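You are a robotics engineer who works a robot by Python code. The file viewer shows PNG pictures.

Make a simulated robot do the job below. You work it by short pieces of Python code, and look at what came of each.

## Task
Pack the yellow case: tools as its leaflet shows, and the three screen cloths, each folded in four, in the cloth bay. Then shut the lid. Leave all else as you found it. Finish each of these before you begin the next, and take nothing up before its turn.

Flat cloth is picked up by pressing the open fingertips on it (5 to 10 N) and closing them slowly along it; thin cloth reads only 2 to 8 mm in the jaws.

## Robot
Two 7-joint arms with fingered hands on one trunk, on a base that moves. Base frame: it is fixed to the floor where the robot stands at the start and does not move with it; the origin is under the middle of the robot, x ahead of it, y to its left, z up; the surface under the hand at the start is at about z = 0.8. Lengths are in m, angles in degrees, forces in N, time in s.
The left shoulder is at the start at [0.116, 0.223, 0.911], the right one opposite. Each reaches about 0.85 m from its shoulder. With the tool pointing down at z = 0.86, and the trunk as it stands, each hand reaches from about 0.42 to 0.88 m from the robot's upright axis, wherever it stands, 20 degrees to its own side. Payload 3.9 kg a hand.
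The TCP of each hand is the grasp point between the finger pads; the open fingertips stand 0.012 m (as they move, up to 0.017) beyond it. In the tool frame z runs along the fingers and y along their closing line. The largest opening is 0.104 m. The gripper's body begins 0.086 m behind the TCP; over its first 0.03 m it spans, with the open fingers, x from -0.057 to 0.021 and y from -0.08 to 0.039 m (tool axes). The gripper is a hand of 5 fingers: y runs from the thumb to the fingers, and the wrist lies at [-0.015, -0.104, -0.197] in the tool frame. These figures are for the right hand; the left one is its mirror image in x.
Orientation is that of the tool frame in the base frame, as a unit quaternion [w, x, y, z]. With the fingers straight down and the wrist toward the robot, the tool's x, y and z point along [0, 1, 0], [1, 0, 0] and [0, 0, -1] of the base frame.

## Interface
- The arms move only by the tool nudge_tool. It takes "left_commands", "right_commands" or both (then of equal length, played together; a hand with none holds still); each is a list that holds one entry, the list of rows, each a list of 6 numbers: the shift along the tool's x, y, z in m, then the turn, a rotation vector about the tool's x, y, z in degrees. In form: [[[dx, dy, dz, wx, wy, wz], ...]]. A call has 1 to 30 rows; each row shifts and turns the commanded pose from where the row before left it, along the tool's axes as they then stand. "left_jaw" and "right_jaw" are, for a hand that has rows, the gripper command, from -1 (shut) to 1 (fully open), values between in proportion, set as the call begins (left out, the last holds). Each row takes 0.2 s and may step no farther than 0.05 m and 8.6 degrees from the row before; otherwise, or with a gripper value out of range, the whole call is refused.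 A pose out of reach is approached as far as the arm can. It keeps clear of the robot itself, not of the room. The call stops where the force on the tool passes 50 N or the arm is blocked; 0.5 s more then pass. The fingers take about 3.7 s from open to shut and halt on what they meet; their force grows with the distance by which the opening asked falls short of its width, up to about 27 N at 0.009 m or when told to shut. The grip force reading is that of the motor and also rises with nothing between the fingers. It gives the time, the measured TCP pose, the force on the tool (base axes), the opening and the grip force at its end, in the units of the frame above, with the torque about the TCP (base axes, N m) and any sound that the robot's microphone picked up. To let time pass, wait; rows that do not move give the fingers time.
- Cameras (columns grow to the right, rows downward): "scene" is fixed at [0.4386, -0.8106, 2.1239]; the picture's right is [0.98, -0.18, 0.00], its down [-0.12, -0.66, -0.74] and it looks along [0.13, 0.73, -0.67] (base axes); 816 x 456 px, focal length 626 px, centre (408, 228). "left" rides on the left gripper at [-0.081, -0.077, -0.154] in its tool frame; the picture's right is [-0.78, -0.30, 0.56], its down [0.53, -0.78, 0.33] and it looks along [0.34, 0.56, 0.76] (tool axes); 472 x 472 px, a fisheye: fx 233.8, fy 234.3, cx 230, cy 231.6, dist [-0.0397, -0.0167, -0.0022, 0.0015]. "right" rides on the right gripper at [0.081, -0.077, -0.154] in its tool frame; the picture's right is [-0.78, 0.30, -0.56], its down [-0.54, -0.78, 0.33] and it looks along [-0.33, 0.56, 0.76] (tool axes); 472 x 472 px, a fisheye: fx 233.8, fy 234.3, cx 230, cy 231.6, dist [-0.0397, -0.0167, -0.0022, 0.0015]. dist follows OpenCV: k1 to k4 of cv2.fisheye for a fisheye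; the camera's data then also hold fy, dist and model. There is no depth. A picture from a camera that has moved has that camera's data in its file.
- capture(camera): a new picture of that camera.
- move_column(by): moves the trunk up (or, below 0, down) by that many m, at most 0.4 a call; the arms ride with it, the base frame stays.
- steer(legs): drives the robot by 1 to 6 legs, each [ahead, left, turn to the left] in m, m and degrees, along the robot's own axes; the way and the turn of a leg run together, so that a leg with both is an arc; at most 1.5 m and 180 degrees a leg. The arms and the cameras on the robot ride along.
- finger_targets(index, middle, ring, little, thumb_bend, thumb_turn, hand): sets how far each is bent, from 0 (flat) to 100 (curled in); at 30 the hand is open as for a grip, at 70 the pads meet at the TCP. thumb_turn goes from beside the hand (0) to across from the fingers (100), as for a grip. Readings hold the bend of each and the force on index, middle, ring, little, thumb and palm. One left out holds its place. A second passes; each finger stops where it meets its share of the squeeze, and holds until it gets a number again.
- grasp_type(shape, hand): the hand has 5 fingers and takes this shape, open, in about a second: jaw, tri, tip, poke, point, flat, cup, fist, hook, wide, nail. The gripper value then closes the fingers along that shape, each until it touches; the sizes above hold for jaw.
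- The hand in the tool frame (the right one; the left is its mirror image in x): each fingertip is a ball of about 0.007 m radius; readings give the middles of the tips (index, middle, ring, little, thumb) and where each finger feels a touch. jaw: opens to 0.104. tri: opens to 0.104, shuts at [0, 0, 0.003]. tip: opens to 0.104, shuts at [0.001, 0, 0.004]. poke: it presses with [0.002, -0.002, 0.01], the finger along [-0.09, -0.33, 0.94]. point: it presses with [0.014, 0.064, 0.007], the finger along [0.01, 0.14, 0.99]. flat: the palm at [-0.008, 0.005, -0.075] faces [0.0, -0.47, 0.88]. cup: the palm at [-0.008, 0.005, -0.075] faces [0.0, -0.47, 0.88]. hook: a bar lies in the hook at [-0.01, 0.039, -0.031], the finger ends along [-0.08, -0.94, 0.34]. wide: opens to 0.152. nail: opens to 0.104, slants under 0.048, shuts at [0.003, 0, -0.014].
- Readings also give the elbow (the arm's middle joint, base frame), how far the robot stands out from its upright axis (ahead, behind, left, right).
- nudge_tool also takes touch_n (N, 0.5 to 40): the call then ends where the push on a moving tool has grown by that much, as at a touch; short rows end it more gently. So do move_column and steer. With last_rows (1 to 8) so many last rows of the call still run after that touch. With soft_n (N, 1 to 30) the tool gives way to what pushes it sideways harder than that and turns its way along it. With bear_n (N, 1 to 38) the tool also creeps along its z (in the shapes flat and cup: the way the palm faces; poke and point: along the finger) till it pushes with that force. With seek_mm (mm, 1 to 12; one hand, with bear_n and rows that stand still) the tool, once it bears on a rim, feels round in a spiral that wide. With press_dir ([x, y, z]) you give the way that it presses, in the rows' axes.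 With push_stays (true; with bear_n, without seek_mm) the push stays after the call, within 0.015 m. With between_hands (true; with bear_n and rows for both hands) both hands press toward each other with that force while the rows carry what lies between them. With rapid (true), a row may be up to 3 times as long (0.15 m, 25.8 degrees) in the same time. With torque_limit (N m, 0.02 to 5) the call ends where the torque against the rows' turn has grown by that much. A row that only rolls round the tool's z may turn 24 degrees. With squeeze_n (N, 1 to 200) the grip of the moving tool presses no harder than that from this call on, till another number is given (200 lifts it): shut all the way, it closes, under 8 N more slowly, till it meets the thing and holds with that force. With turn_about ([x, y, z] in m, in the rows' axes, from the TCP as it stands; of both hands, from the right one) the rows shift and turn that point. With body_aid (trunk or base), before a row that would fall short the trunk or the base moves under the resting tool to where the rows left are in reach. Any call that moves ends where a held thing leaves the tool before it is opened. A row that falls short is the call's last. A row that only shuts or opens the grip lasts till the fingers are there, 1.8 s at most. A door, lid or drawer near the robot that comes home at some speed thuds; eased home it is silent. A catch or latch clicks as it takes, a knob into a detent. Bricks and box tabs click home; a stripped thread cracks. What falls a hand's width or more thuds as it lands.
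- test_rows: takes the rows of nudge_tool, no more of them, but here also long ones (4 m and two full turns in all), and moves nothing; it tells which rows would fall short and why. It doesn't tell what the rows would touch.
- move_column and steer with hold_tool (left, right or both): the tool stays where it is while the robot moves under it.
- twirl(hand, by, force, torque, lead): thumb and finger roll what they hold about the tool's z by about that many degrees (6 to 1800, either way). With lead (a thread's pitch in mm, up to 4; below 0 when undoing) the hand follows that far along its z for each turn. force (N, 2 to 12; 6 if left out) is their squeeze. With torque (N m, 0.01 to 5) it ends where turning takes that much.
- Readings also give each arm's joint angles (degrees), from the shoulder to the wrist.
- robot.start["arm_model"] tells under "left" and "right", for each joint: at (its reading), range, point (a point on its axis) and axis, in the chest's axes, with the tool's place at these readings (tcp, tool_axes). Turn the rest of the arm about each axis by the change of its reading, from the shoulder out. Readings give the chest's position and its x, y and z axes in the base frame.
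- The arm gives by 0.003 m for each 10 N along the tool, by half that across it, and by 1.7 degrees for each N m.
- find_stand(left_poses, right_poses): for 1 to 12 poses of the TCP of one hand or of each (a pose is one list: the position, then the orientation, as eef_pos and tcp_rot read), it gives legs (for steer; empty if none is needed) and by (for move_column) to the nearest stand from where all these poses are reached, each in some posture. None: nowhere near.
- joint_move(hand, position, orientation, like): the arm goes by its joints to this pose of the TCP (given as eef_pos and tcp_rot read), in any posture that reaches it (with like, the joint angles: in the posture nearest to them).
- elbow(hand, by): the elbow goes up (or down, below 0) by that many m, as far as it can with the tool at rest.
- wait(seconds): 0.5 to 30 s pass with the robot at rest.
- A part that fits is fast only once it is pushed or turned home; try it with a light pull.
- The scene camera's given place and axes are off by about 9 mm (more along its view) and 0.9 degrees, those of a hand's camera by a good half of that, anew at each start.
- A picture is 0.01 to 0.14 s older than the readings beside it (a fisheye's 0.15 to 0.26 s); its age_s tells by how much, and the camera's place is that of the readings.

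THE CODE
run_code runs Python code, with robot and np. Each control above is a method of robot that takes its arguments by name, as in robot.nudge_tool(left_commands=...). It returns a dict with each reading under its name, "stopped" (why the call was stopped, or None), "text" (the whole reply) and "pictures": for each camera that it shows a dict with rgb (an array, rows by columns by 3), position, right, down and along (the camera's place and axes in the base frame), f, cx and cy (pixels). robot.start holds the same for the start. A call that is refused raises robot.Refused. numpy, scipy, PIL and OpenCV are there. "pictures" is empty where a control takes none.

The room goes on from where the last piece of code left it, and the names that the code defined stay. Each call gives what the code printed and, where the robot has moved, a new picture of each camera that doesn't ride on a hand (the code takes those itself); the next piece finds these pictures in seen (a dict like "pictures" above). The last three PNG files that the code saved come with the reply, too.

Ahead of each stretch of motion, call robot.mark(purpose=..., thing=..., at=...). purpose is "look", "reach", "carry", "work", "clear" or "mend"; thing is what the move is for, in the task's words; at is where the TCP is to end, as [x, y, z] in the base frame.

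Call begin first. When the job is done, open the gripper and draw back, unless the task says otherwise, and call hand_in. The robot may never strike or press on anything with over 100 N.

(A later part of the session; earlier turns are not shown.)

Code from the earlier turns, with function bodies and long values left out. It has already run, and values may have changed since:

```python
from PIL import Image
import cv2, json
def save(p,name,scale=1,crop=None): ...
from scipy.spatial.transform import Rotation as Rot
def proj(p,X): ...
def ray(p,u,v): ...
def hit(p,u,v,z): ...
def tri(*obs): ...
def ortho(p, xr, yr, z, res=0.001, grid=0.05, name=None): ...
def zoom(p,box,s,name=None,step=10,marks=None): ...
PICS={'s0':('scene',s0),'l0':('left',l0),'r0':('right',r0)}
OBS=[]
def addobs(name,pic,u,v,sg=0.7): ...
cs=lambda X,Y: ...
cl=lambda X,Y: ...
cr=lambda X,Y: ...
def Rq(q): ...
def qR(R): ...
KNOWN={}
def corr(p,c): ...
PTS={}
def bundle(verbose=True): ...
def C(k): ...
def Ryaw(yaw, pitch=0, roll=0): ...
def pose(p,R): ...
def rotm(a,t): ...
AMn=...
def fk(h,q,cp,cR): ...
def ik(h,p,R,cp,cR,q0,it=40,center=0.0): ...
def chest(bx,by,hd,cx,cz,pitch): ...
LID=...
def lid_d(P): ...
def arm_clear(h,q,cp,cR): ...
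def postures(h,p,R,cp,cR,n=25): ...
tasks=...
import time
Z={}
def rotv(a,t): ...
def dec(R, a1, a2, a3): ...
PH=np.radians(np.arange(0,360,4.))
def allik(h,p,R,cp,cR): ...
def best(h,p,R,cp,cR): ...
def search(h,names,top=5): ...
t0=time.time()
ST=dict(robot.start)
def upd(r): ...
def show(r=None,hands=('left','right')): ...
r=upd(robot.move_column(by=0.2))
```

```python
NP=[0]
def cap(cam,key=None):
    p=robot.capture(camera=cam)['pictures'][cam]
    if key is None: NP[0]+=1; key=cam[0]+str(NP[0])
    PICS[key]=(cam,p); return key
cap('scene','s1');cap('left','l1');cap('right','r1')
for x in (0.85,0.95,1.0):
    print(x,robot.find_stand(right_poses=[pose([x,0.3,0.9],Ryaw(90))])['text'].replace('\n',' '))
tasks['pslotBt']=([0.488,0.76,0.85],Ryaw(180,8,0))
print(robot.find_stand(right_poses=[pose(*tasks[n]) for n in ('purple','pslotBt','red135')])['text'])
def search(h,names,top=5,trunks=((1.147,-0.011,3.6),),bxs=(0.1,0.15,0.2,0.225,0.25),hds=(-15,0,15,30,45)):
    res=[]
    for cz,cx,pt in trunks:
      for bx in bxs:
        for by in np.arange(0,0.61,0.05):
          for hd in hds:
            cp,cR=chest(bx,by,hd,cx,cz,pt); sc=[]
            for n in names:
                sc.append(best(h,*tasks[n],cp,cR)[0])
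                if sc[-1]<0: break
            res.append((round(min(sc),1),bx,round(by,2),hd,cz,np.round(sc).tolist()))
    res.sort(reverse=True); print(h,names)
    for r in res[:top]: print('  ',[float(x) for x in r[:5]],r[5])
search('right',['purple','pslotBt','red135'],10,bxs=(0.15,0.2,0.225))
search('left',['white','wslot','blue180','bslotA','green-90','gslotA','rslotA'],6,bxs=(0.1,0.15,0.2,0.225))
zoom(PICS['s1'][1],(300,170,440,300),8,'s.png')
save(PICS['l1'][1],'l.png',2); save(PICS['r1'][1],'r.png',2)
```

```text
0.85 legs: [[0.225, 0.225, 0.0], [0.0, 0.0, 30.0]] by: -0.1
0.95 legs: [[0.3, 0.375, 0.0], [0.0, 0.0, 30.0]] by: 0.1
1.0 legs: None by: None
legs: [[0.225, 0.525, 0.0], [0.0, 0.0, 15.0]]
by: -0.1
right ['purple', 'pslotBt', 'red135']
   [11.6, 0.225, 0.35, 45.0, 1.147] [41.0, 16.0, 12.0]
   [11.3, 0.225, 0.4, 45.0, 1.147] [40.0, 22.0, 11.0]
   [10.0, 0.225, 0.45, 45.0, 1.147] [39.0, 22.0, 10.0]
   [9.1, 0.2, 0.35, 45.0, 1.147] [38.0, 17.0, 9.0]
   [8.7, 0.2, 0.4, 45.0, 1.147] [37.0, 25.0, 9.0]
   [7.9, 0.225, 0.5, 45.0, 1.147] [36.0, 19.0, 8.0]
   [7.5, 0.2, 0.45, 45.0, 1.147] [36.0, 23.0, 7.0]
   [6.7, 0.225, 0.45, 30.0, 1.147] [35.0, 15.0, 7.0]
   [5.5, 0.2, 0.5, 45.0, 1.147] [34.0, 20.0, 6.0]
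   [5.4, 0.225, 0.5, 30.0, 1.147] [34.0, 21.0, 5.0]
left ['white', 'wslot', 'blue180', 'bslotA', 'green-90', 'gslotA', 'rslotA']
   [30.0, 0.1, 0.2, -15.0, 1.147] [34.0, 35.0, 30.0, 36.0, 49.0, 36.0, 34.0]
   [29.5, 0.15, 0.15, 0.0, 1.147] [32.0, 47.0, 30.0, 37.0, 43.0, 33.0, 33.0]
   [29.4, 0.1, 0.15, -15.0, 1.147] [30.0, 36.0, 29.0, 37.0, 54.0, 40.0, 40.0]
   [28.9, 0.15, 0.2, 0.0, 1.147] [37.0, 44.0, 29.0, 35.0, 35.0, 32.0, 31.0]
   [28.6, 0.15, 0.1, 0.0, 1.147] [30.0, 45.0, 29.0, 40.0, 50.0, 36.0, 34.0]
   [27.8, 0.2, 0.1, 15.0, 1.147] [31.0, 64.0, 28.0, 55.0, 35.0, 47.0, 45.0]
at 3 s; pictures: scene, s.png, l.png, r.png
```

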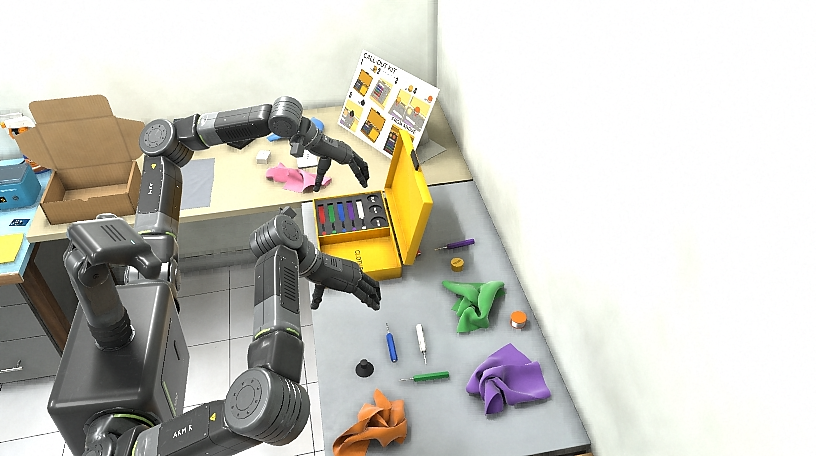

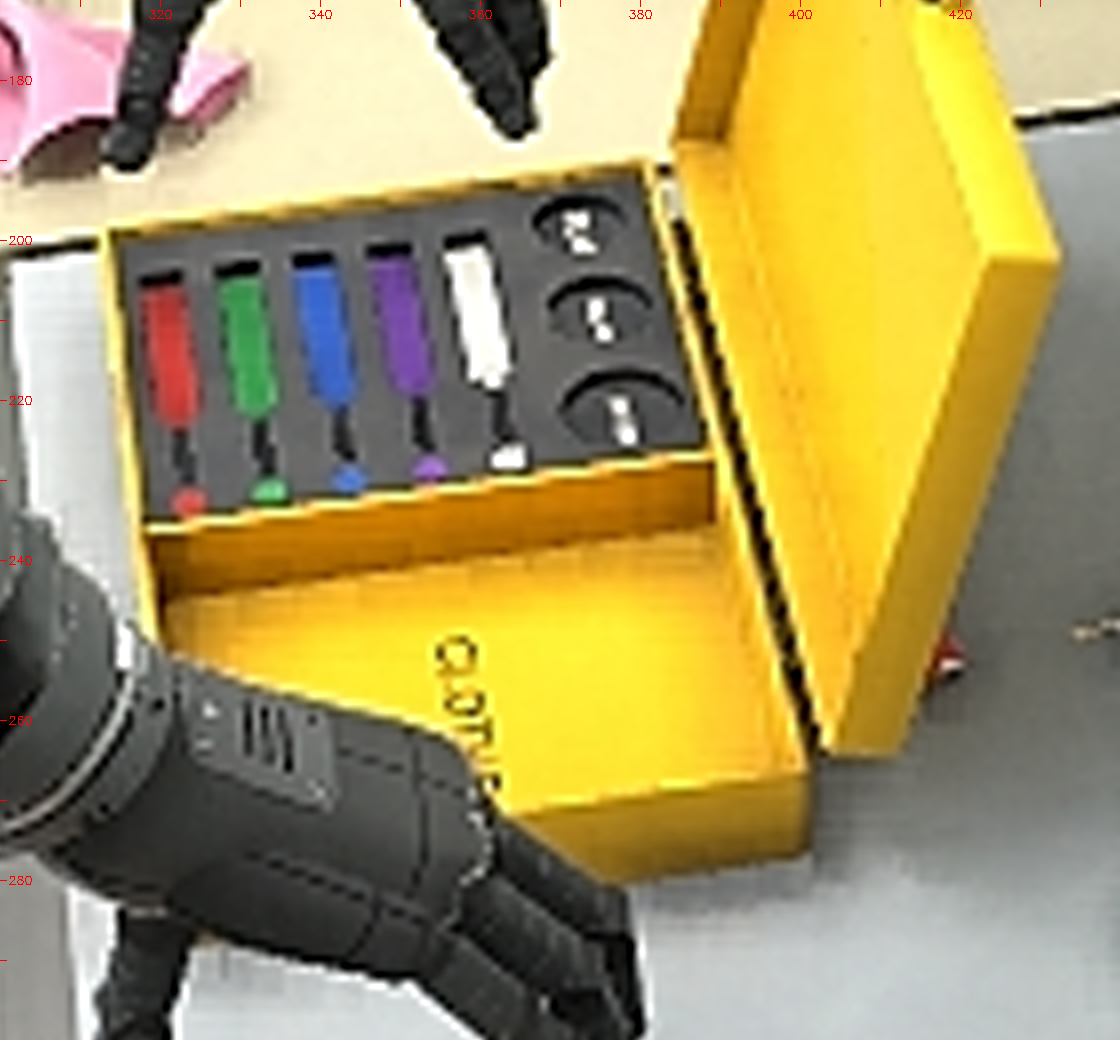

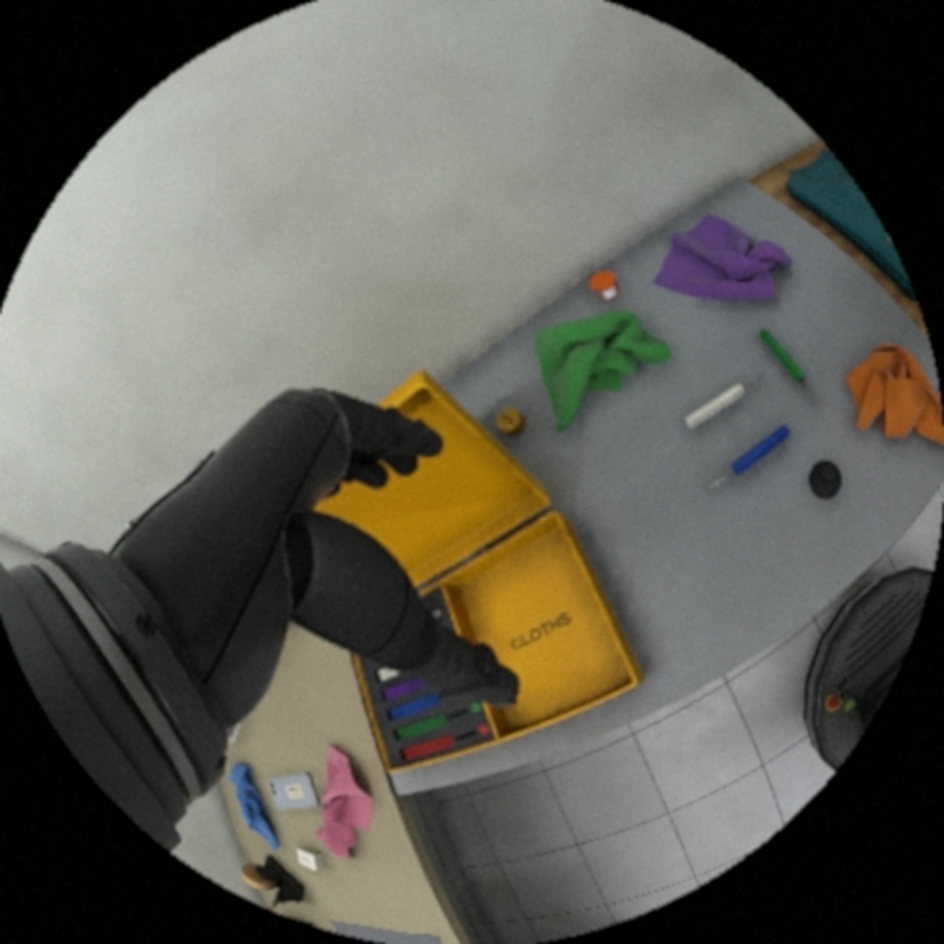

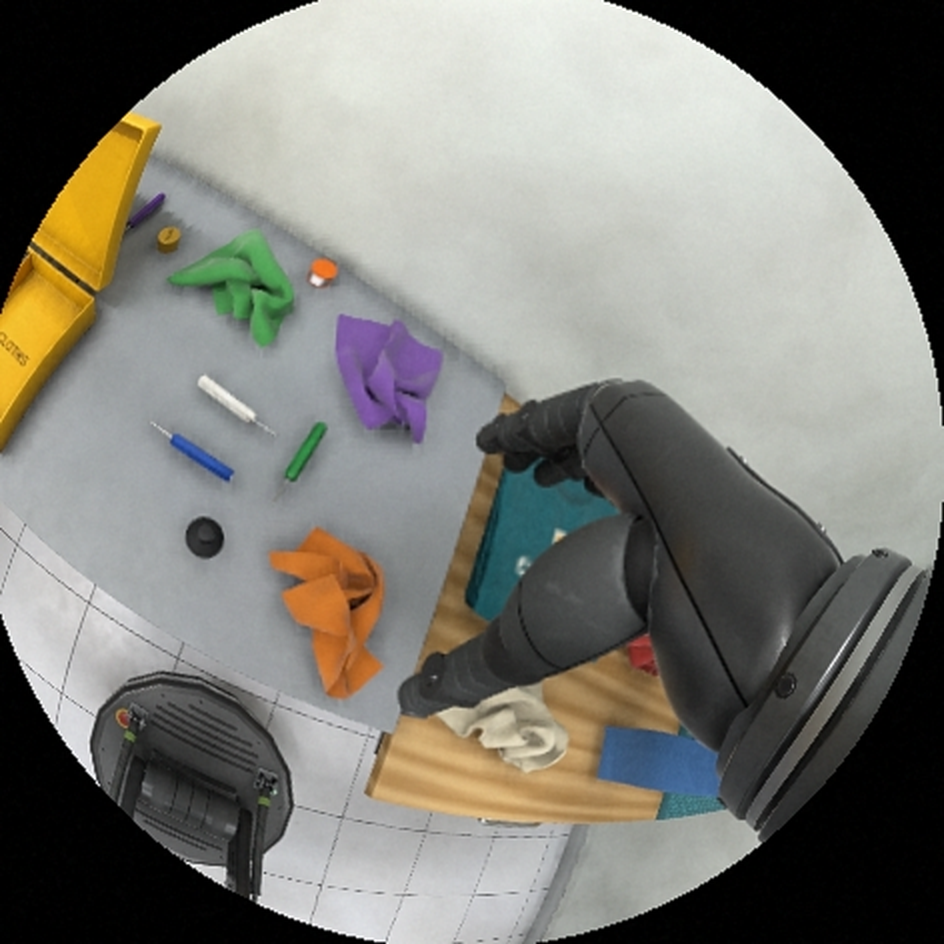

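```python
def refine(key,names,win=5):
    return {n:proj(C(key),PTS[n]).round(1) for n in names}
for z in (1.18,1.22,1.26):
    a=hit(C('s1'),168,283,z); b=hit(C('s1'),155,405,z); d=ray(C('s1'),188,372); o=C('s1')['position']; t=(a[1]-o[1])/d[1]
    print(z,a.round(3),b.round(3),(o+t*d).round(3))
nm=[n for n in PTS if n not in KNOWN]
zoom(PICS['l1'][1],(170,80,460,400),3.5,'l.png',marks=[proj(C('l1'),PTS[n]) for n in nm])
zoom(PICS['r1'][1],(0,40,270,320),4,'r.png',marks=[proj(C('r1'),PTS[n]) for n in nm])
```

```text
1.18 [0.078 0.166 1.18 ] [ 0.091 -0.132  1.18 ] [0.046 0.166 0.877]
1.22 [0.093 0.124 1.22 ] [ 0.106 -0.161  1.22 ] [0.063 0.124 0.93 ]
1.26 [0.108 0.083 1.26 ] [ 0.121 -0.19   1.26 ] [0.079 0.083 0.983]
at 3 s; pictures: l.png, r.png
```

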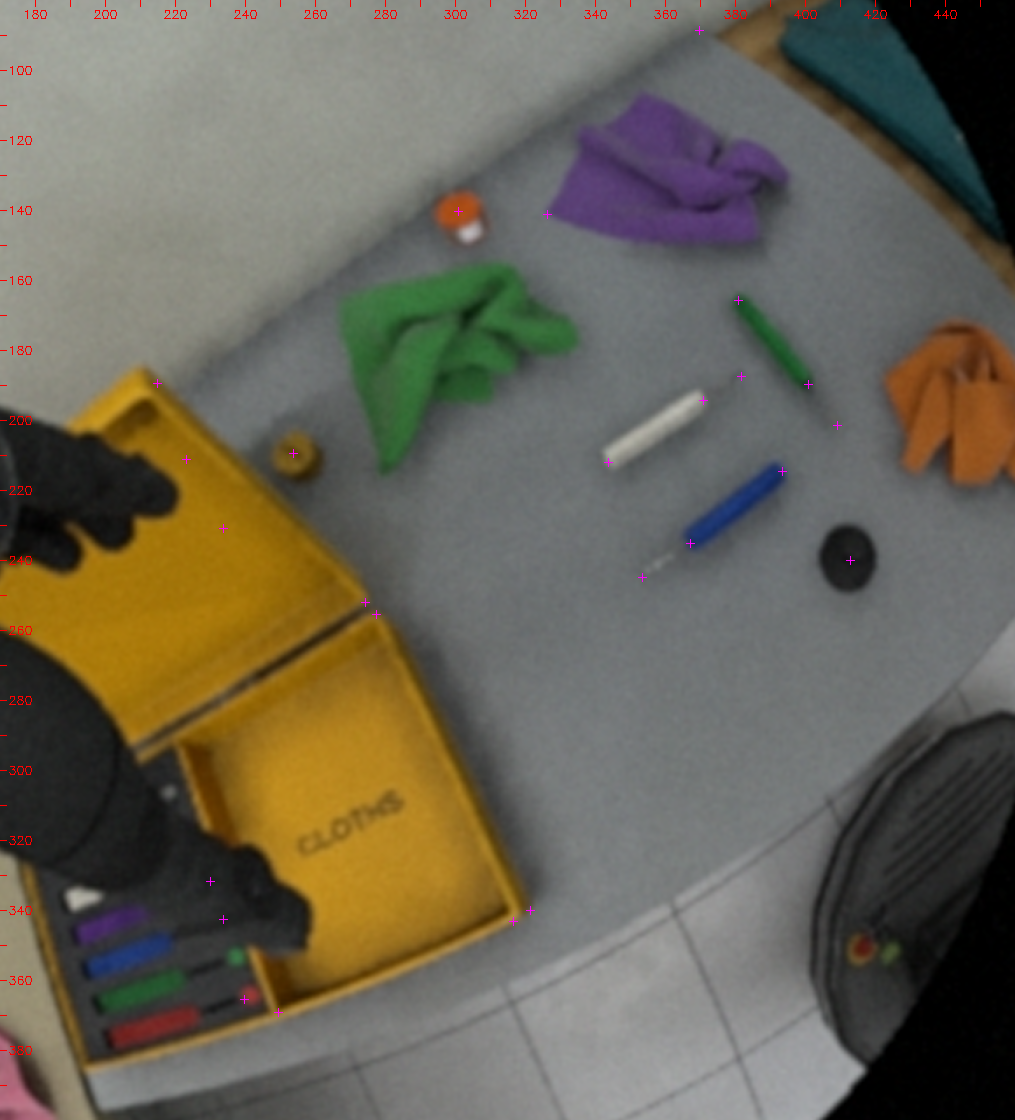

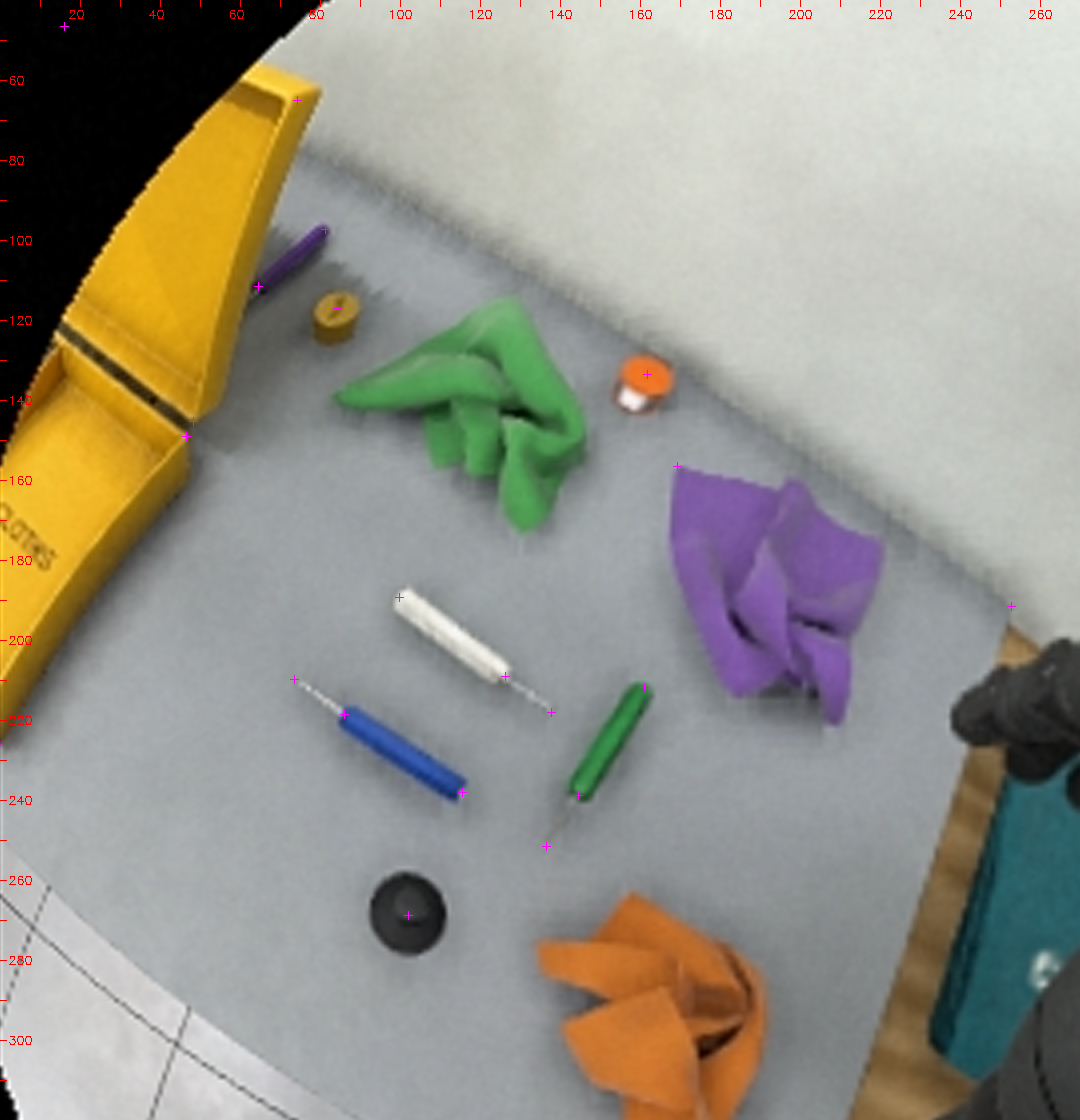

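```python
a=lambda X,Y:(170+X/3.5,80+Y/3.5); b=lambda X,Y:(X/4,40+Y/4)
for n,uv in {'blue_neck':(692,543),'blue_end':(781,470),'white_end':(609,461),'white_neck':(701,398),'green_end':(739,299),'green_neck':(807,384),'cup_base':(848,559),'solder_top':(457,208),'flux_top':(293,453),'pcorner':(549,215),'case_brt':(381,613),'lid_br':(370,600),'case_frt':(517,919),'div_ft':(277,1012),'dot_red':(250,994)}.items(): addobs(n,'l1',*a(*uv))
for n,uv in {'blue_neck':(346,713),'blue_end':(462,792),'blue_tip':(295,679),'white_end':(402,597),'white_neck':(505,676),'white_tip':(552,713),'green_end':(643,687),'green_neck':(578,797),'cup_base':(408,914),'solder_top':(647,375),'flux_top':(337,307),'pcorner':(674,466),'case_brt':(186,436),'lid_br':(193,421),'purple_end':(323,229),'purple_neck':(258,288),'tab_fr':(1010,610),'lid_tr':(293,96)}.items(): addobs(n,'r1',*b(*uv))
OBS[:]=[o for o in OBS if not (o[0]=='lid_tr' and o[1]=='l0')]
bundle(False)
def drive_to(x,y,hd,**kw):
    bx,by,bh=ST['robot x, y, heading']; t=np.radians(hd-bh); c,s=np.cos(np.radians(bh)),np.sin(np.radians(bh))
    d=np.array([c*(x-bx)+s*(y-by),-s*(x-bx)+c*(y-by)])
    if abs(t)>1e-3: d=np.linalg.solve(np.array([[np.sin(t)/t,-(1-np.cos(t))/t],[(1-np.cos(t))/t,np.sin(t)/t]]),d)
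    return upd(robot.steer(legs=[[float(d[0]),float(d[1]),float(hd-bh)]],**kw))
r=drive_to(0.215,0.43,38); show(r)
cap('scene','s2');cap('left','l2');cap('right','r2')
save(PICS['l2'][1],'l.png',2); save(PICS['r2'][1],'r.png',2)
```

```text
zt 0.7963 +- 0.0027 rms 0.45
scene [ 0.57 -1.14  0.08] [-0.6  0.2  2.6]
left [-0.01  0.29 -0.13] [ 1.3 -2.7 -6.1]
right [-0.22 -0.15  0.17] [-2.  -2.8  4.2]
t 6.7 stopped None base [0.2156, 0.4327, 39.0] chest [0.2057, 0.4263, 1.1468]
left [0.3018, 1.0555, 1.1847] yaw 38.9 z [ 0.  0. -1.] F [-0.2, 0.1, 0.3] open 0.1035 gf 0.1 ff [0.0, 0.0, 0.0, 0.2, 0.1, 0.0] 
   q [-3.7, 118.6, 25.2, 93.9, 110.0, -67.2, 16.6] elb [-0.05, 0.868, 1.306]
right [0.5221, 0.7429, 1.1841] yaw 38.9 z [ 0. -0. -1.] F [-0.1, -0.2, -0.1] open 0.1037 gf 0.0 ff [0.0, 0.0, 0.0, 0.1, 0.0, 0.0] 
   q [125.3, 10.4, -82.2, 93.7, -94.8, 97.1, -97.3] elb [0.617, 0.418, 1.319]
at 7 s; pictures: scene, l.png, r.png
```

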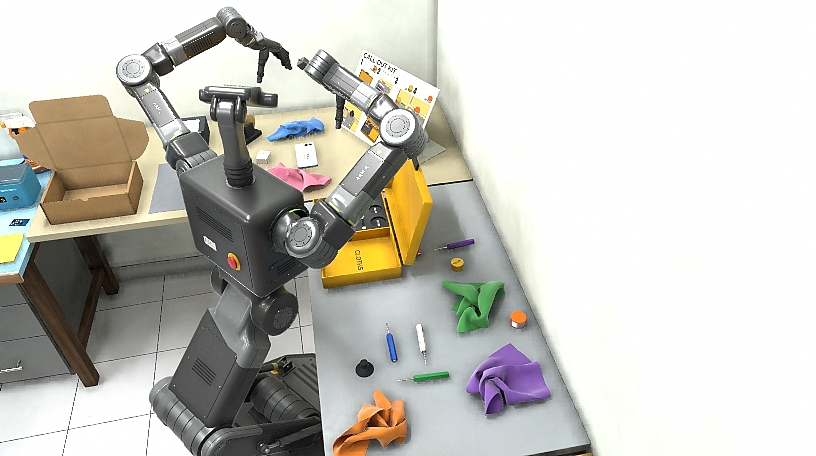

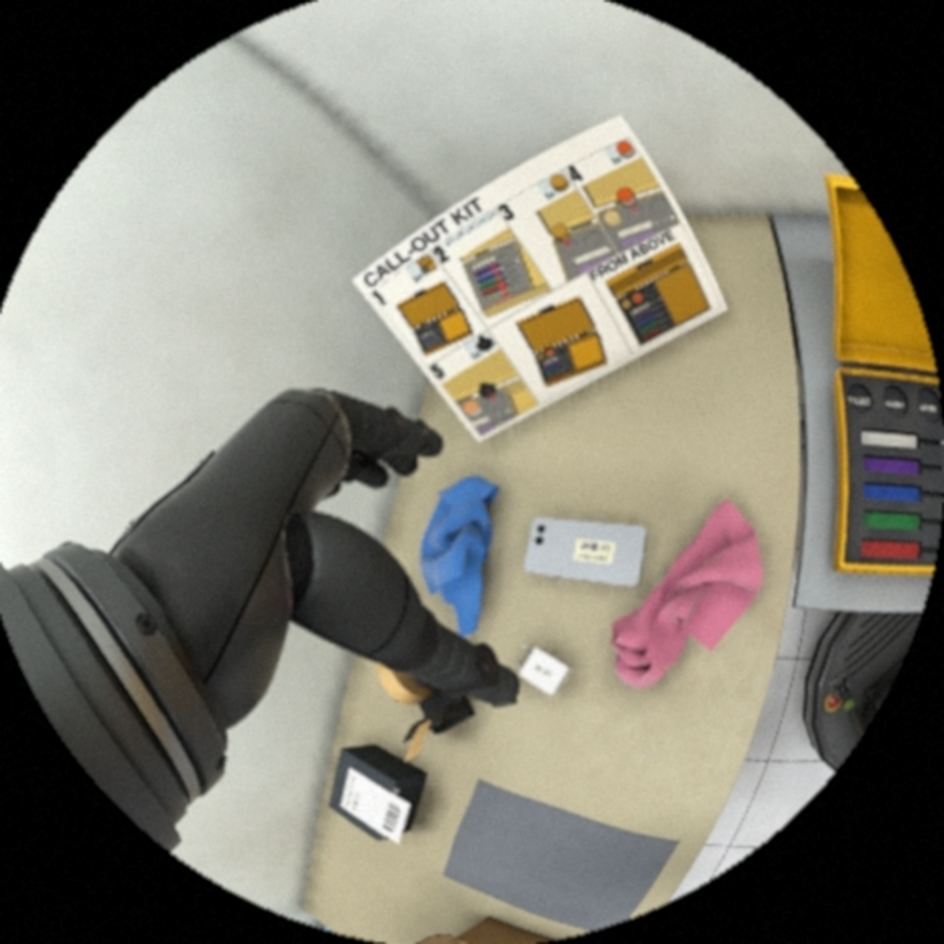

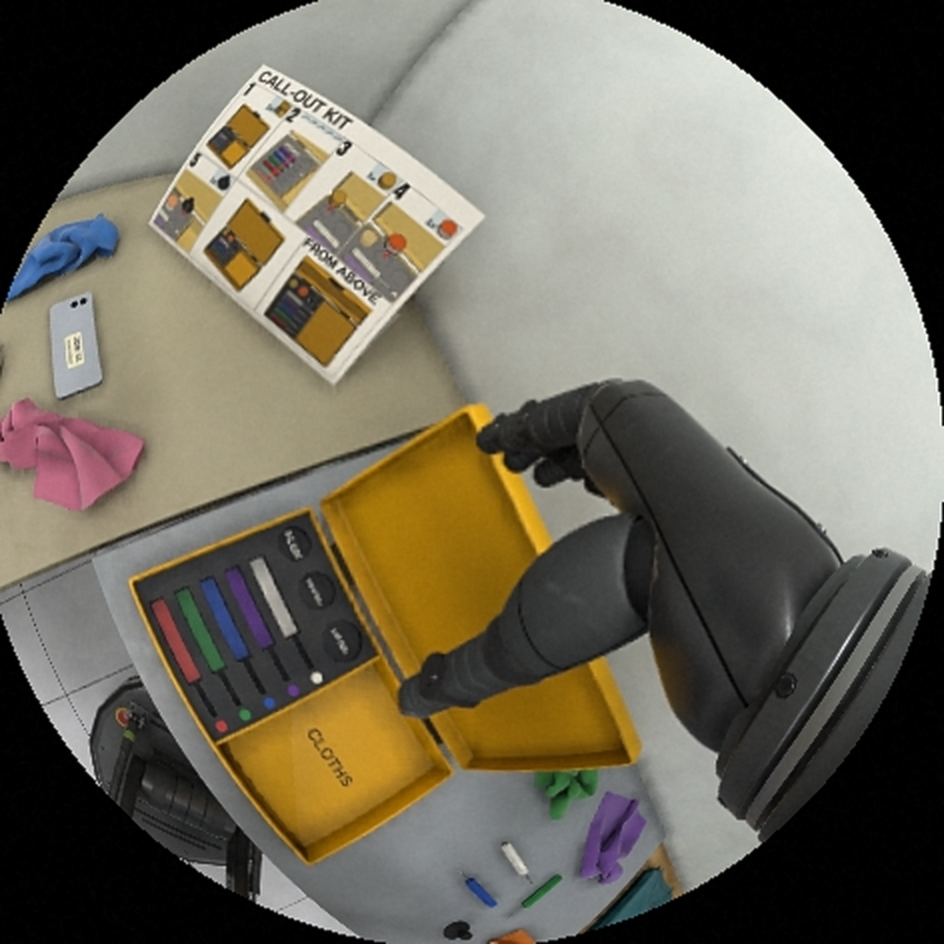

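```python
def virt(p,center_uv,fov,size=1100,up=np.array([0,0,1.])):
    a=ray(p,*center_uv); rr=np.cross(a,up); rr/=np.linalg.norm(rr); dd=np.cross(a,rr); f=size/2/np.tan(np.radians(fov/2))
    u,v=np.meshgrid(np.arange(size)-size/2,np.arange(size)-size/2)
    D=a+u[...,None]/f*rr+v[...,None]/f*dd; uv=proj(p,p['position']+D).astype(np.float32)
    return cv2.remap(np.ascontiguousarray(p['rgb']),uv[...,0],uv[...,1],cv2.INTER_LANCZOS4)
Image.fromarray(virt(C('r2'),(158,110),44)).save('a.png')
Image.fromarray(virt(C('l2'),(272,140),48)).save('b.png')
nm=[n for n in PTS if n not in KNOWN]
zoom(PICS['r2'][1],(50,190,330,472),4,'r.png',marks=[proj(C('r2'),PTS[n]) for n in nm])
```

```text
at 7 s; pictures: a.png, b.png, r.png
```

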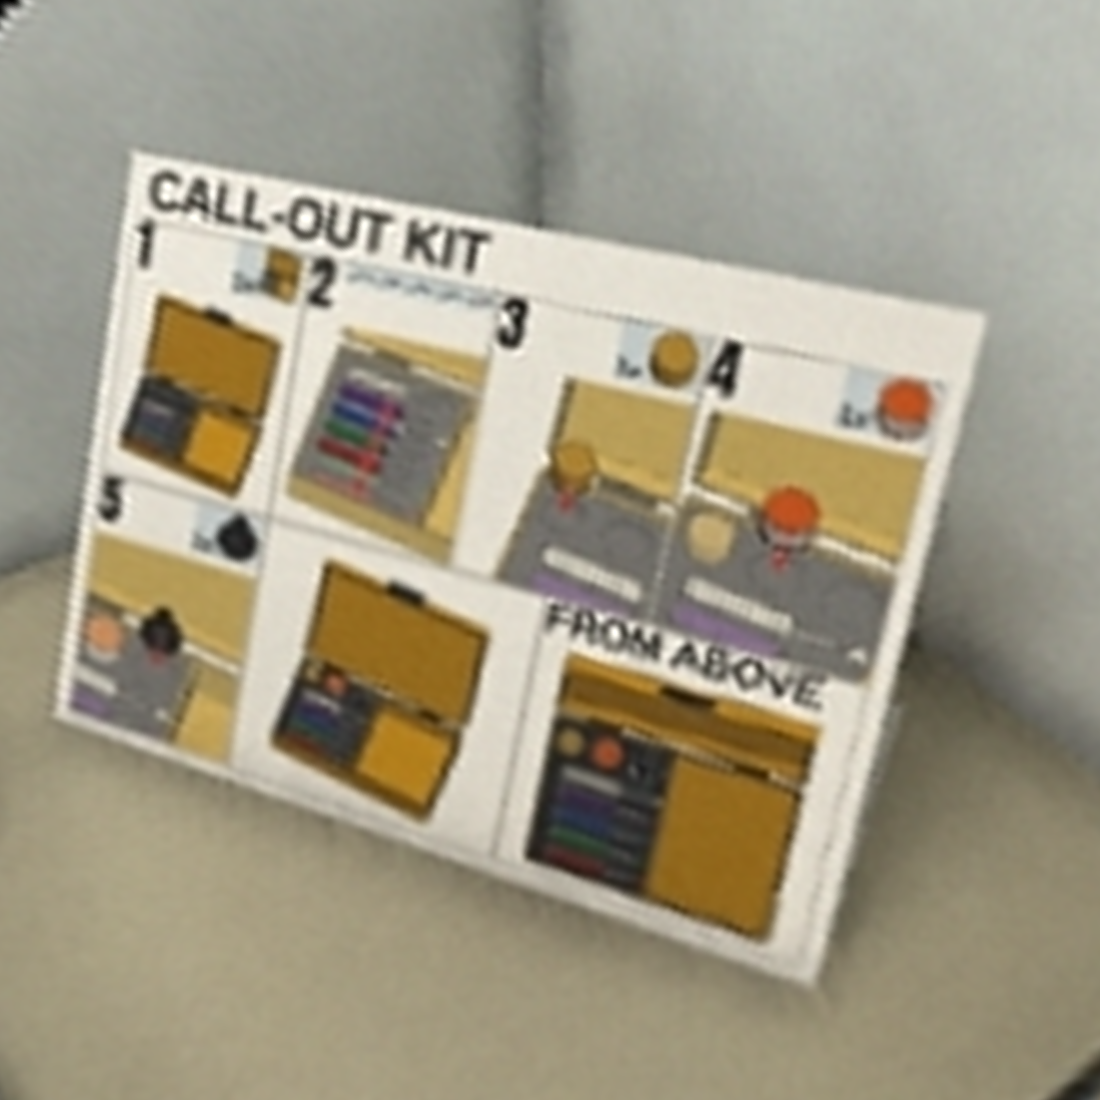

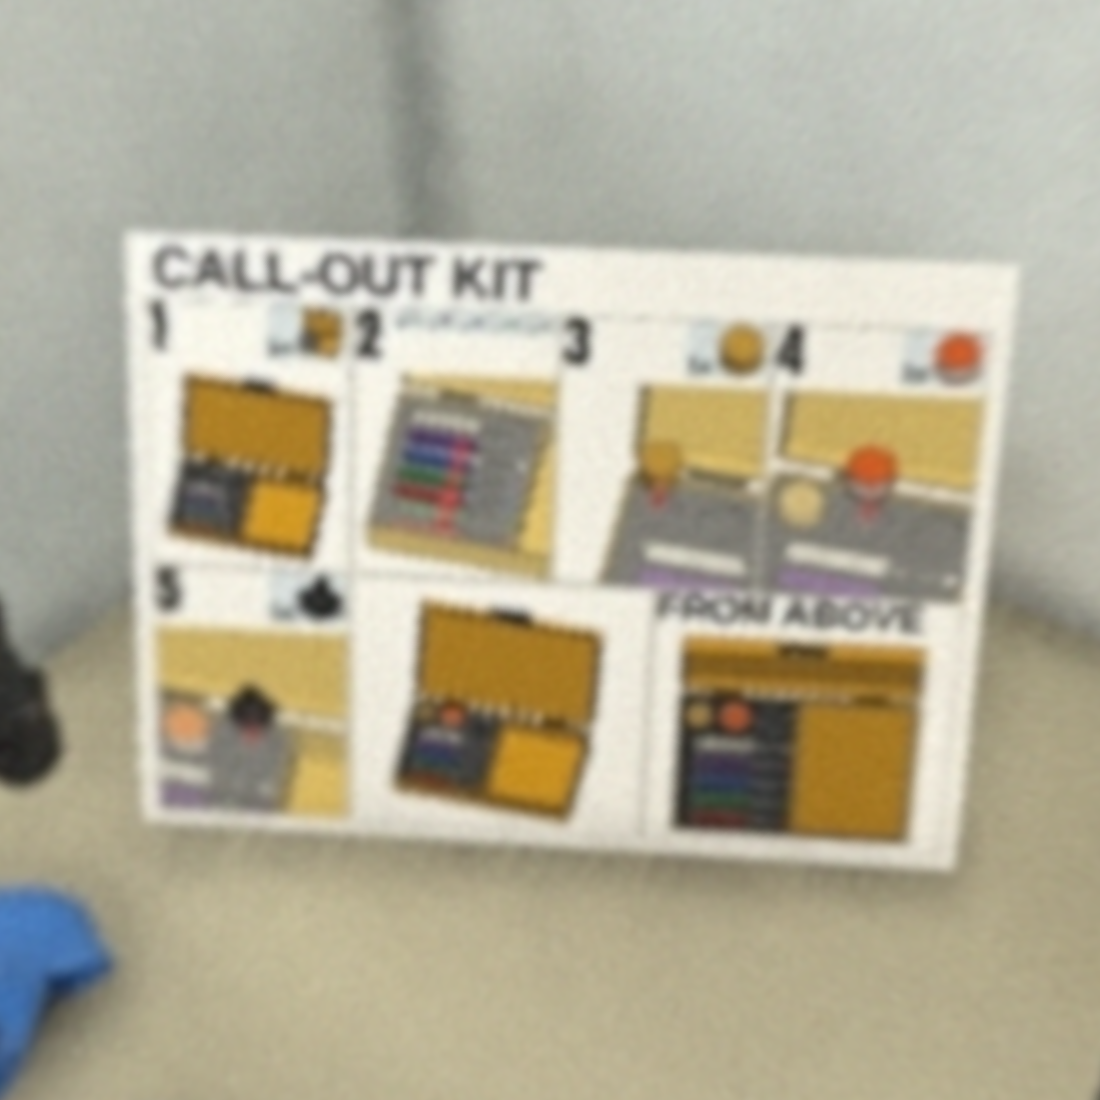

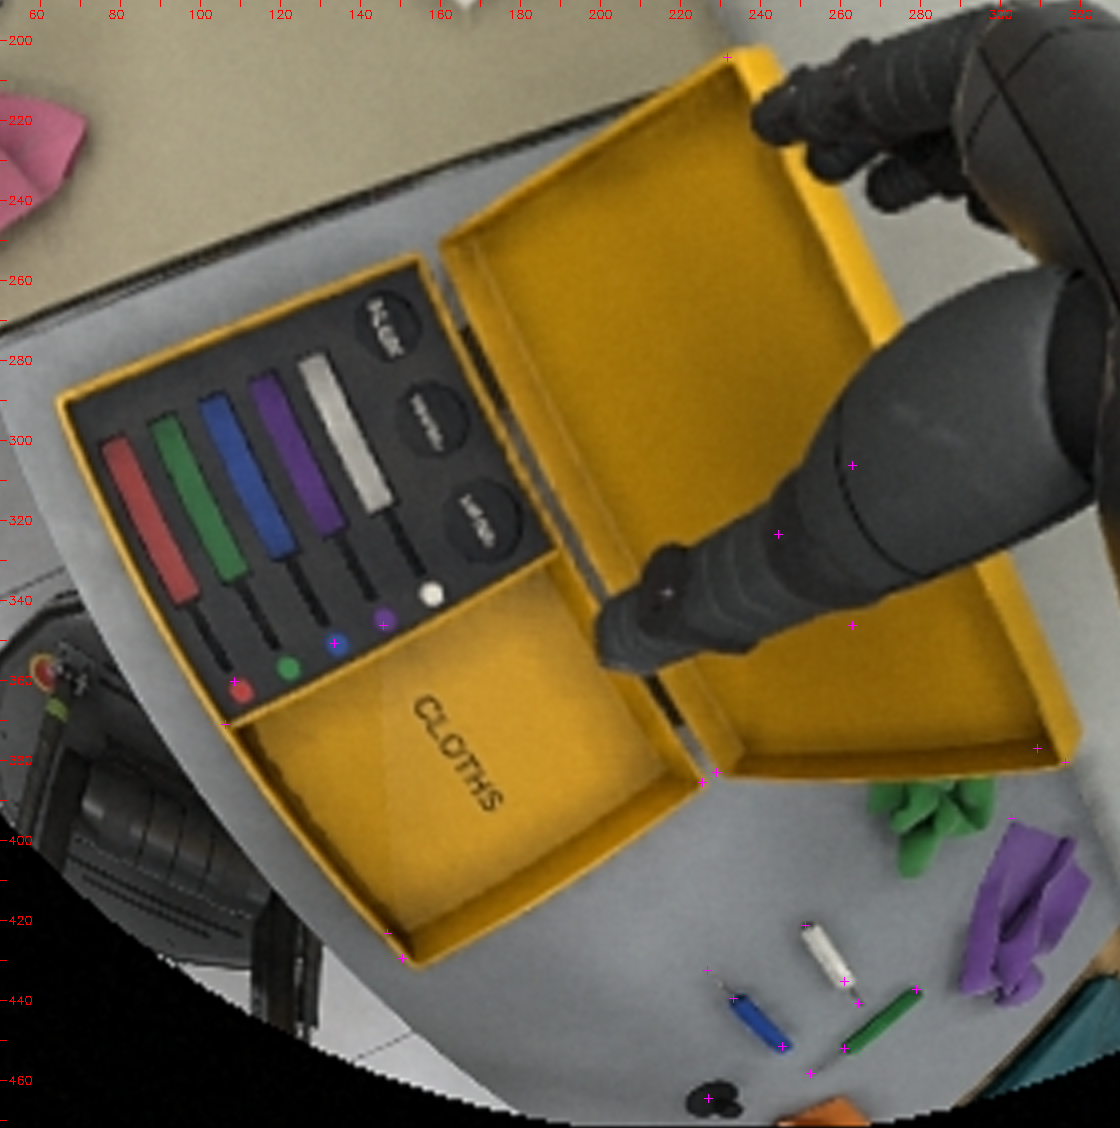

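```python
b=lambda X,Y:(50+X/4,190+Y/4)
for n,uv in {'dot_red':(241,690),'dot_green':(289,668),'dot_blue':(337,644),'dot_purple':(384,619),'dot_white':(432,594),'case_flt':(57,400),'case_blt':(419,253),'case_frt':(415,968),'case_brt':(705,786),'div_ft':(227,727),'div_bt':(558,550),'lid_br':(720,776),'lid_bl':(440,244),'lid_tr':(1070,765),'lid_tl':(737,47),'blue_neck':(736,998),'blue_end':(786,1047),'white_end':(810,927),'white_neck':(848,983),'green_end':(918,991),'green_neck':(848,1051),'pcorner':(1012,822)}.items(): addobs(n,'r2',*b(*uv),0.5 if 'dot' in n else 0.7)
c=lambda X,Y:(300+X/8,170+Y/8)
OBS[:]=[o for o in OBS if not (o[0].startswith('dot') and o[1]=='s0')]
for n,uv in {'dot_red':(189,501),'dot_green':(269,490),'dot_blue':(348,479),'dot_purple':(429,468),'dot_white':(509,457),'case_flt':(101,226),'case_blt':(649,160),'div_ft':(143,527),'div_bt':(716,455),'lid_bl':(672,139)}.items(): addobs(n,'s1',*c(*uv),0.5)
addobs('dot_green','l0',*cl(476,992)); addobs('case_flt','l0',*cl(350,1094)); addobs('dot_green','l1',170+236/3.5,80+957/3.5); addobs('case_flt','l1',170+87/3.5,80+1069/3.5)
addobs('case_flt','l2',839/2-.25,571/2-.25,1); addobs('case_blt','l2',838/2-.25,369/2-.25,1)
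bundle()
ortho(C('r2'),(0.35,0.65),(0.6,0.87),0.828,res=0.00025,grid=0.01,name='o.png')
```

```text
zt 0.7972 +- 0.0026 rms 0.48
scene [ 0.59 -1.07  0.2 ] [-1.7  0.5  5.7]
left [-0.04  0.3  -0.06] [ 1.3 -4.6 -5.5]
right [-0.22 -0.17  0.27] [-2.2 -3.5  5.7]
blue_end [0.5444 0.1689 0.8057] [2.1 1.8 2.8]
blue_neck [0.5421 0.2565 0.8058] [2.1 1.8 2.8]
blue_tip [0.542  0.2975 0.8036] [2.2 1.9 3.3]
case_blt [0.6003 0.8327 0.8431] [2.4 2.3 3.6]
case_brt [0.6069 0.4658 0.844 ] [2.3 2.  2.9]
case_flt [0.373  0.8277 0.8443] [2.  2.  3.2]
case_frb [0.3821 0.4642 0.7971] [1.9 1.9 3. ]
case_frt [0.3807 0.4635 0.8447] [1.8 1.7 3.3]
cup_base [0.4656 0.1609 0.7991] [2.  1.7 2.9]
div_bt [0.6017 0.6481 0.8392] [2.3 2.3 3.3]
div_ft [0.3807 0.6429 0.8411] [1.8 1.8 3. ]
dot_blue [0.4604 0.6587 0.8402] [1.9 1.8 2.9]
dot_green [0.4295 0.6583 0.8412] [1.8 1.7 2.9]
dot_purple [0.4912 0.6598 0.8403] [1.9 1.8 2.9]
dot_red [0.3988 0.6579 0.8404] [1.8 1.7 2.9]
dot_white [0.5224 0.6602 0.8403] [2.1 1.9 3.2]
flux_top [0.7785 0.4773 0.8203] [3.1 2.6 3.4]
green_end [0.6719 0.1056 0.8058] [2.5 2.1 2.8]
green_neck [0.5836 0.1072 0.8051] [2.3 1.9 2.8]
green_tip [0.5453 0.1091 0.8043] [2.4 2.  3.2]
lid_bl [0.6103 0.8323 0.8529] [2.5 2.5 3.8]
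lid_br [0.6168 0.4681 0.8485] [2.2 2.  2.8]
lid_tl [0.6671 0.8343 1.0709] [2.6 2.3 3. ]
lid_tr [0.676  0.4667 1.0696] [2.2 2.4 2.6]
lix [0.5189 0.4253 0.9828] [2.2 2.  2.4]
lth [0.3987 0.4307 0.9822] [1.7 2.1 2.6]
pcorner [0.8513 0.1773 0.7994] [3.2 2.4 3.1]
purple_end [0.8539 0.5745 0.8052] [3.3 3.8 2.9]
purple_neck [0.7667 0.5649 0.8051] [3.  3.6 2.9]
rix [0.4928 0.058  0.9813] [2.4 2.1 2.5]
rth [0.3738 0.0518 0.9816] [1.8 2.2 2.8]
solder_top [0.8928 0.2416 0.8232] [3.3 2.5 3.1]
tab_fr [ 0.953  -0.1289  0.7965] [3.7 3.  2.9]
white_end [0.6259 0.2732 0.8067] [2.3 1.9 2.8]
white_neck [0.6233 0.1858 0.806 ] [2.3 2.  2.8]
white_tip [0.6211 0.148  0.804 ] [2.6 2.  3.3]
big ('case_flt', 'l2') [ 0.6 -2.4]
at 7 s; pictures: o.png
```

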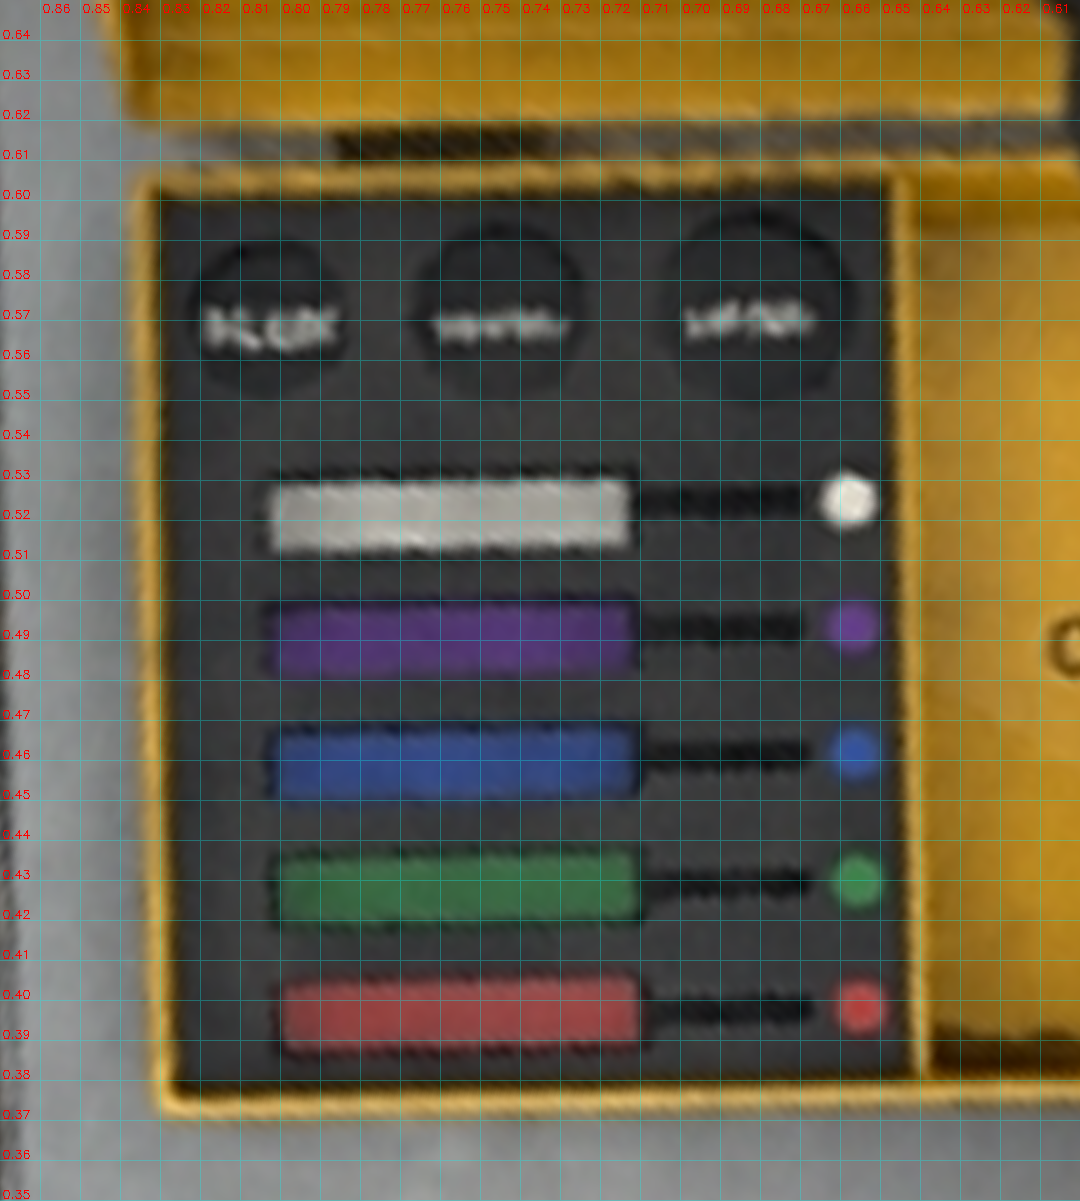

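```python
from scipy.interpolate import CubicSpline, PchipInterpolator
from scipy.spatial.transform import RotationSpline, Slerp
def cur(h): return np.array(ST[h+'_eef_pos'],float),Rq(ST[h+'_tcp_rot'])
def curchest(): return np.array(ST['chest position']),Rot.from_matrix(np.array(ST['chest axes']).T).as_matrix()
def dense(start,wps,N=400):
    P=np.array([start[0]]+[w[0] for w in wps],float); Rs=[start[1]]+[w[1] for w in wps]
    ang=[np.degrees(np.linalg.norm(Rot.from_matrix(Rs[i].T@Rs[i+1]).as_rotvec())) for i in range(len(wps))]
    seg=np.maximum(np.maximum(np.linalg.norm(np.diff(P,axis=0),axis=1)/0.045,np.array(ang)/8.0),1e-3); s=np.r_[0,np.cumsum(seg)]
    u=np.linspace(0,s[-1],N)
    Pd=PchipInterpolator(s,P)(u) if len(wps)>1 else P[0]+(P[1]-P[0])*(u/s[-1])[:,None]
    Q=Rot.from_matrix(np.array(Rs)).as_quat()
    for i in range(1,len(Q)):
        if Q[i]@Q[i-1]<0: Q[i]=-Q[i]
    Rd=Rot.from_quat(PchipInterpolator(s,Q)(u)) if len(wps)>1 else Slerp(s,Rot.from_quat(Q))(u)
    return Pd,Rd
def timing(Pd,Rd,v,w):
    c=np.maximum(np.linalg.norm(np.diff(Pd,axis=0),axis=1)/v,np.degrees((Rd[:-1].inv()*Rd[1:]).magnitude())/w); return np.r_[0,np.cumsum(c+1e-9)]
def ease(n):
    wt=np.ones(n)
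    if n>=3: wt[0]=0.55; wt[-1]=0.4
    if n>=6: wt[1]=0.9; wt[-2]=0.75
    return np.r_[0,np.cumsum(wt)]
def plan(moves,v=0.042,w=8.0,n=None):
    D={h:dense(cur(h),wps) for h,wps in moves.items()}; Tm={h:timing(*D[h],v,w) for h in D}; L=max(t[-1] for t in Tm.values())
    if n is None:
        n=1
        while ease(n)[-1]<L: n+=1
    e=ease(n); e=e/e[-1]; out={}
    for h,(Pd,Rd) in D.items():
        t=Tm[h]; tt=np.clip(e*t[-1],0,t[-1]); out[h]=(np.stack([np.interp(tt,t,Pd[:,k]) for k in range(3)],1),Slerp(t,Rd)(tt).as_matrix())
    return out
def torows(P,R): return [list(map(float,np.r_[R[i].T@(P[i+1]-P[i]),np.degrees(Rot.from_matrix(R[i].T@R[i+1]).as_rotvec())])) for i in range(len(P)-1)]
def hand_spheres(h,op=0.05):
    t=op/2+0.007
    S=[(0.081,-0.077,-0.154,0.022),(0.088,-0.088,-0.17,0.024),(0.045,-0.08,-0.16,0.02),(-0.015,-0.104,-0.197,0.048),(-0.015,-0.07,-0.15,0.042),(-0.017,-0.03,-0.115,0.04),(-0.002,0.015,-0.085,0.024),(-0.034,0.015,-0.085,0.024),(0,-0.055,-0.095,0.025),(0,-0.03-t*0.45,-0.045,0.013),(0,-t,0.004,0.008)]
    for x in (0.006,-0.011,-0.028,-0.046): S+=[(x,0.028+t*0.5,-0.04,0.011),(x,t,0.004 if x>-0.02 else -0.01,0.008)]
    S=np.array(S)
    if h=='left': S[:,0]*=-1
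    return S
def check(pl,op=0.05,verbose=True):
    cp,cR=curchest()
    for h,(P,R) in pl.items():
        q=np.array(ST[h+'_joint angles'],float); S=hand_spheres(h,op); rng=AMn[h]['rng']; log=[]
        for p,r in zip(P,R):
            q,ok=ik(h,p,r,cp,cR,q,center=0.15); W=p+S[:,:3]@r.T
            log.append((ok,np.minimum(q-rng[:,0],rng[:,1]-q).min(),arm_clear(h,q,cp,cR),(lid_d(W)-S[:,3]).min(),(W[:,2]-S[:,3]).min(),0.95-(W[:,0]+S[:,3]).max()))
        a=np.array(log,float)
        print(h,'rows',len(P)-1,'ok',bool(a[:,0].all()),'jmargin %.0f arm-lid %.3f hand-lid %.3f (row %d) zmin %.3f wall %.3f'%(a[:,1].min(),a[:,2].min(),a[:,3].min(),a[:,3].argmin(),a[:,4].min(),a[:,5].min()),'q',q.round().tolist(),'elb',fk(h,q,cp,cR)[2][3].round(2))
    rows={h+'_commands':[torows(*pl[h])[:30]] for h in pl}
    print('test:',robot.test_rows(**rows)['text'][:600])
def jaw(op): return float(np.clip(op/0.104*2-1,-1,1))
def run(pl,op=None,**kw):
    rows={h:torows(*pl[h]) for h in pl}; n=len(next(iter(rows.values())))
    for i in range(0,n,30):
        a={h+'_commands':[rows[h][i:i+30]] for h in rows}
        if op is not None and i==0:
            for h in rows:
                o=op.get(h) if isinstance(op,dict) else op
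                if o is not None: a[h+'_jaw']=jaw(o)
        r=upd(robot.nudge_tool(**a,**kw))
        if r['stopped']: break
    return r
LID['o']=np.array([0.613,0.466,0.85])
pl=plan({'right':[([0.70,0.58,1.17],Ryaw(65)),([0.825,0.51,1.08],Ryaw(90)),([0.825,0.535,0.92],Ryaw(96))]})
check(pl,0.08)
```

```text
right rows 16 ok False jmargin 2 arm-lid 0.105 hand-lid 0.037 (row 16) zmin 0.908 wall 0.051 q [63.0, 51.0, -44.0, 78.0, -90.0, 78.0, -170.0] elb [0.68 0.21 1.05]
test: right hand would fall short: row 9, 10, 11, 12, 13, 14, 16 (row 9: joint 7 at its end (1 is at the shoulder); short by 0.027 m and 4.0 degrees; another posture of the arm reaches the last pose; with body_aid the robot looks for a place from which the rows are in reach)
right fingertips at the last pose, as now bent (base frame): [[0.813, 0.591, 0.918], [0.829, 0.594, 0.917], [0.846, 0.595, 0.921], [0.862, 0.595, 0.94], [0.831, 0.475, 0.919]]
at 7 s; pictures: scene
```

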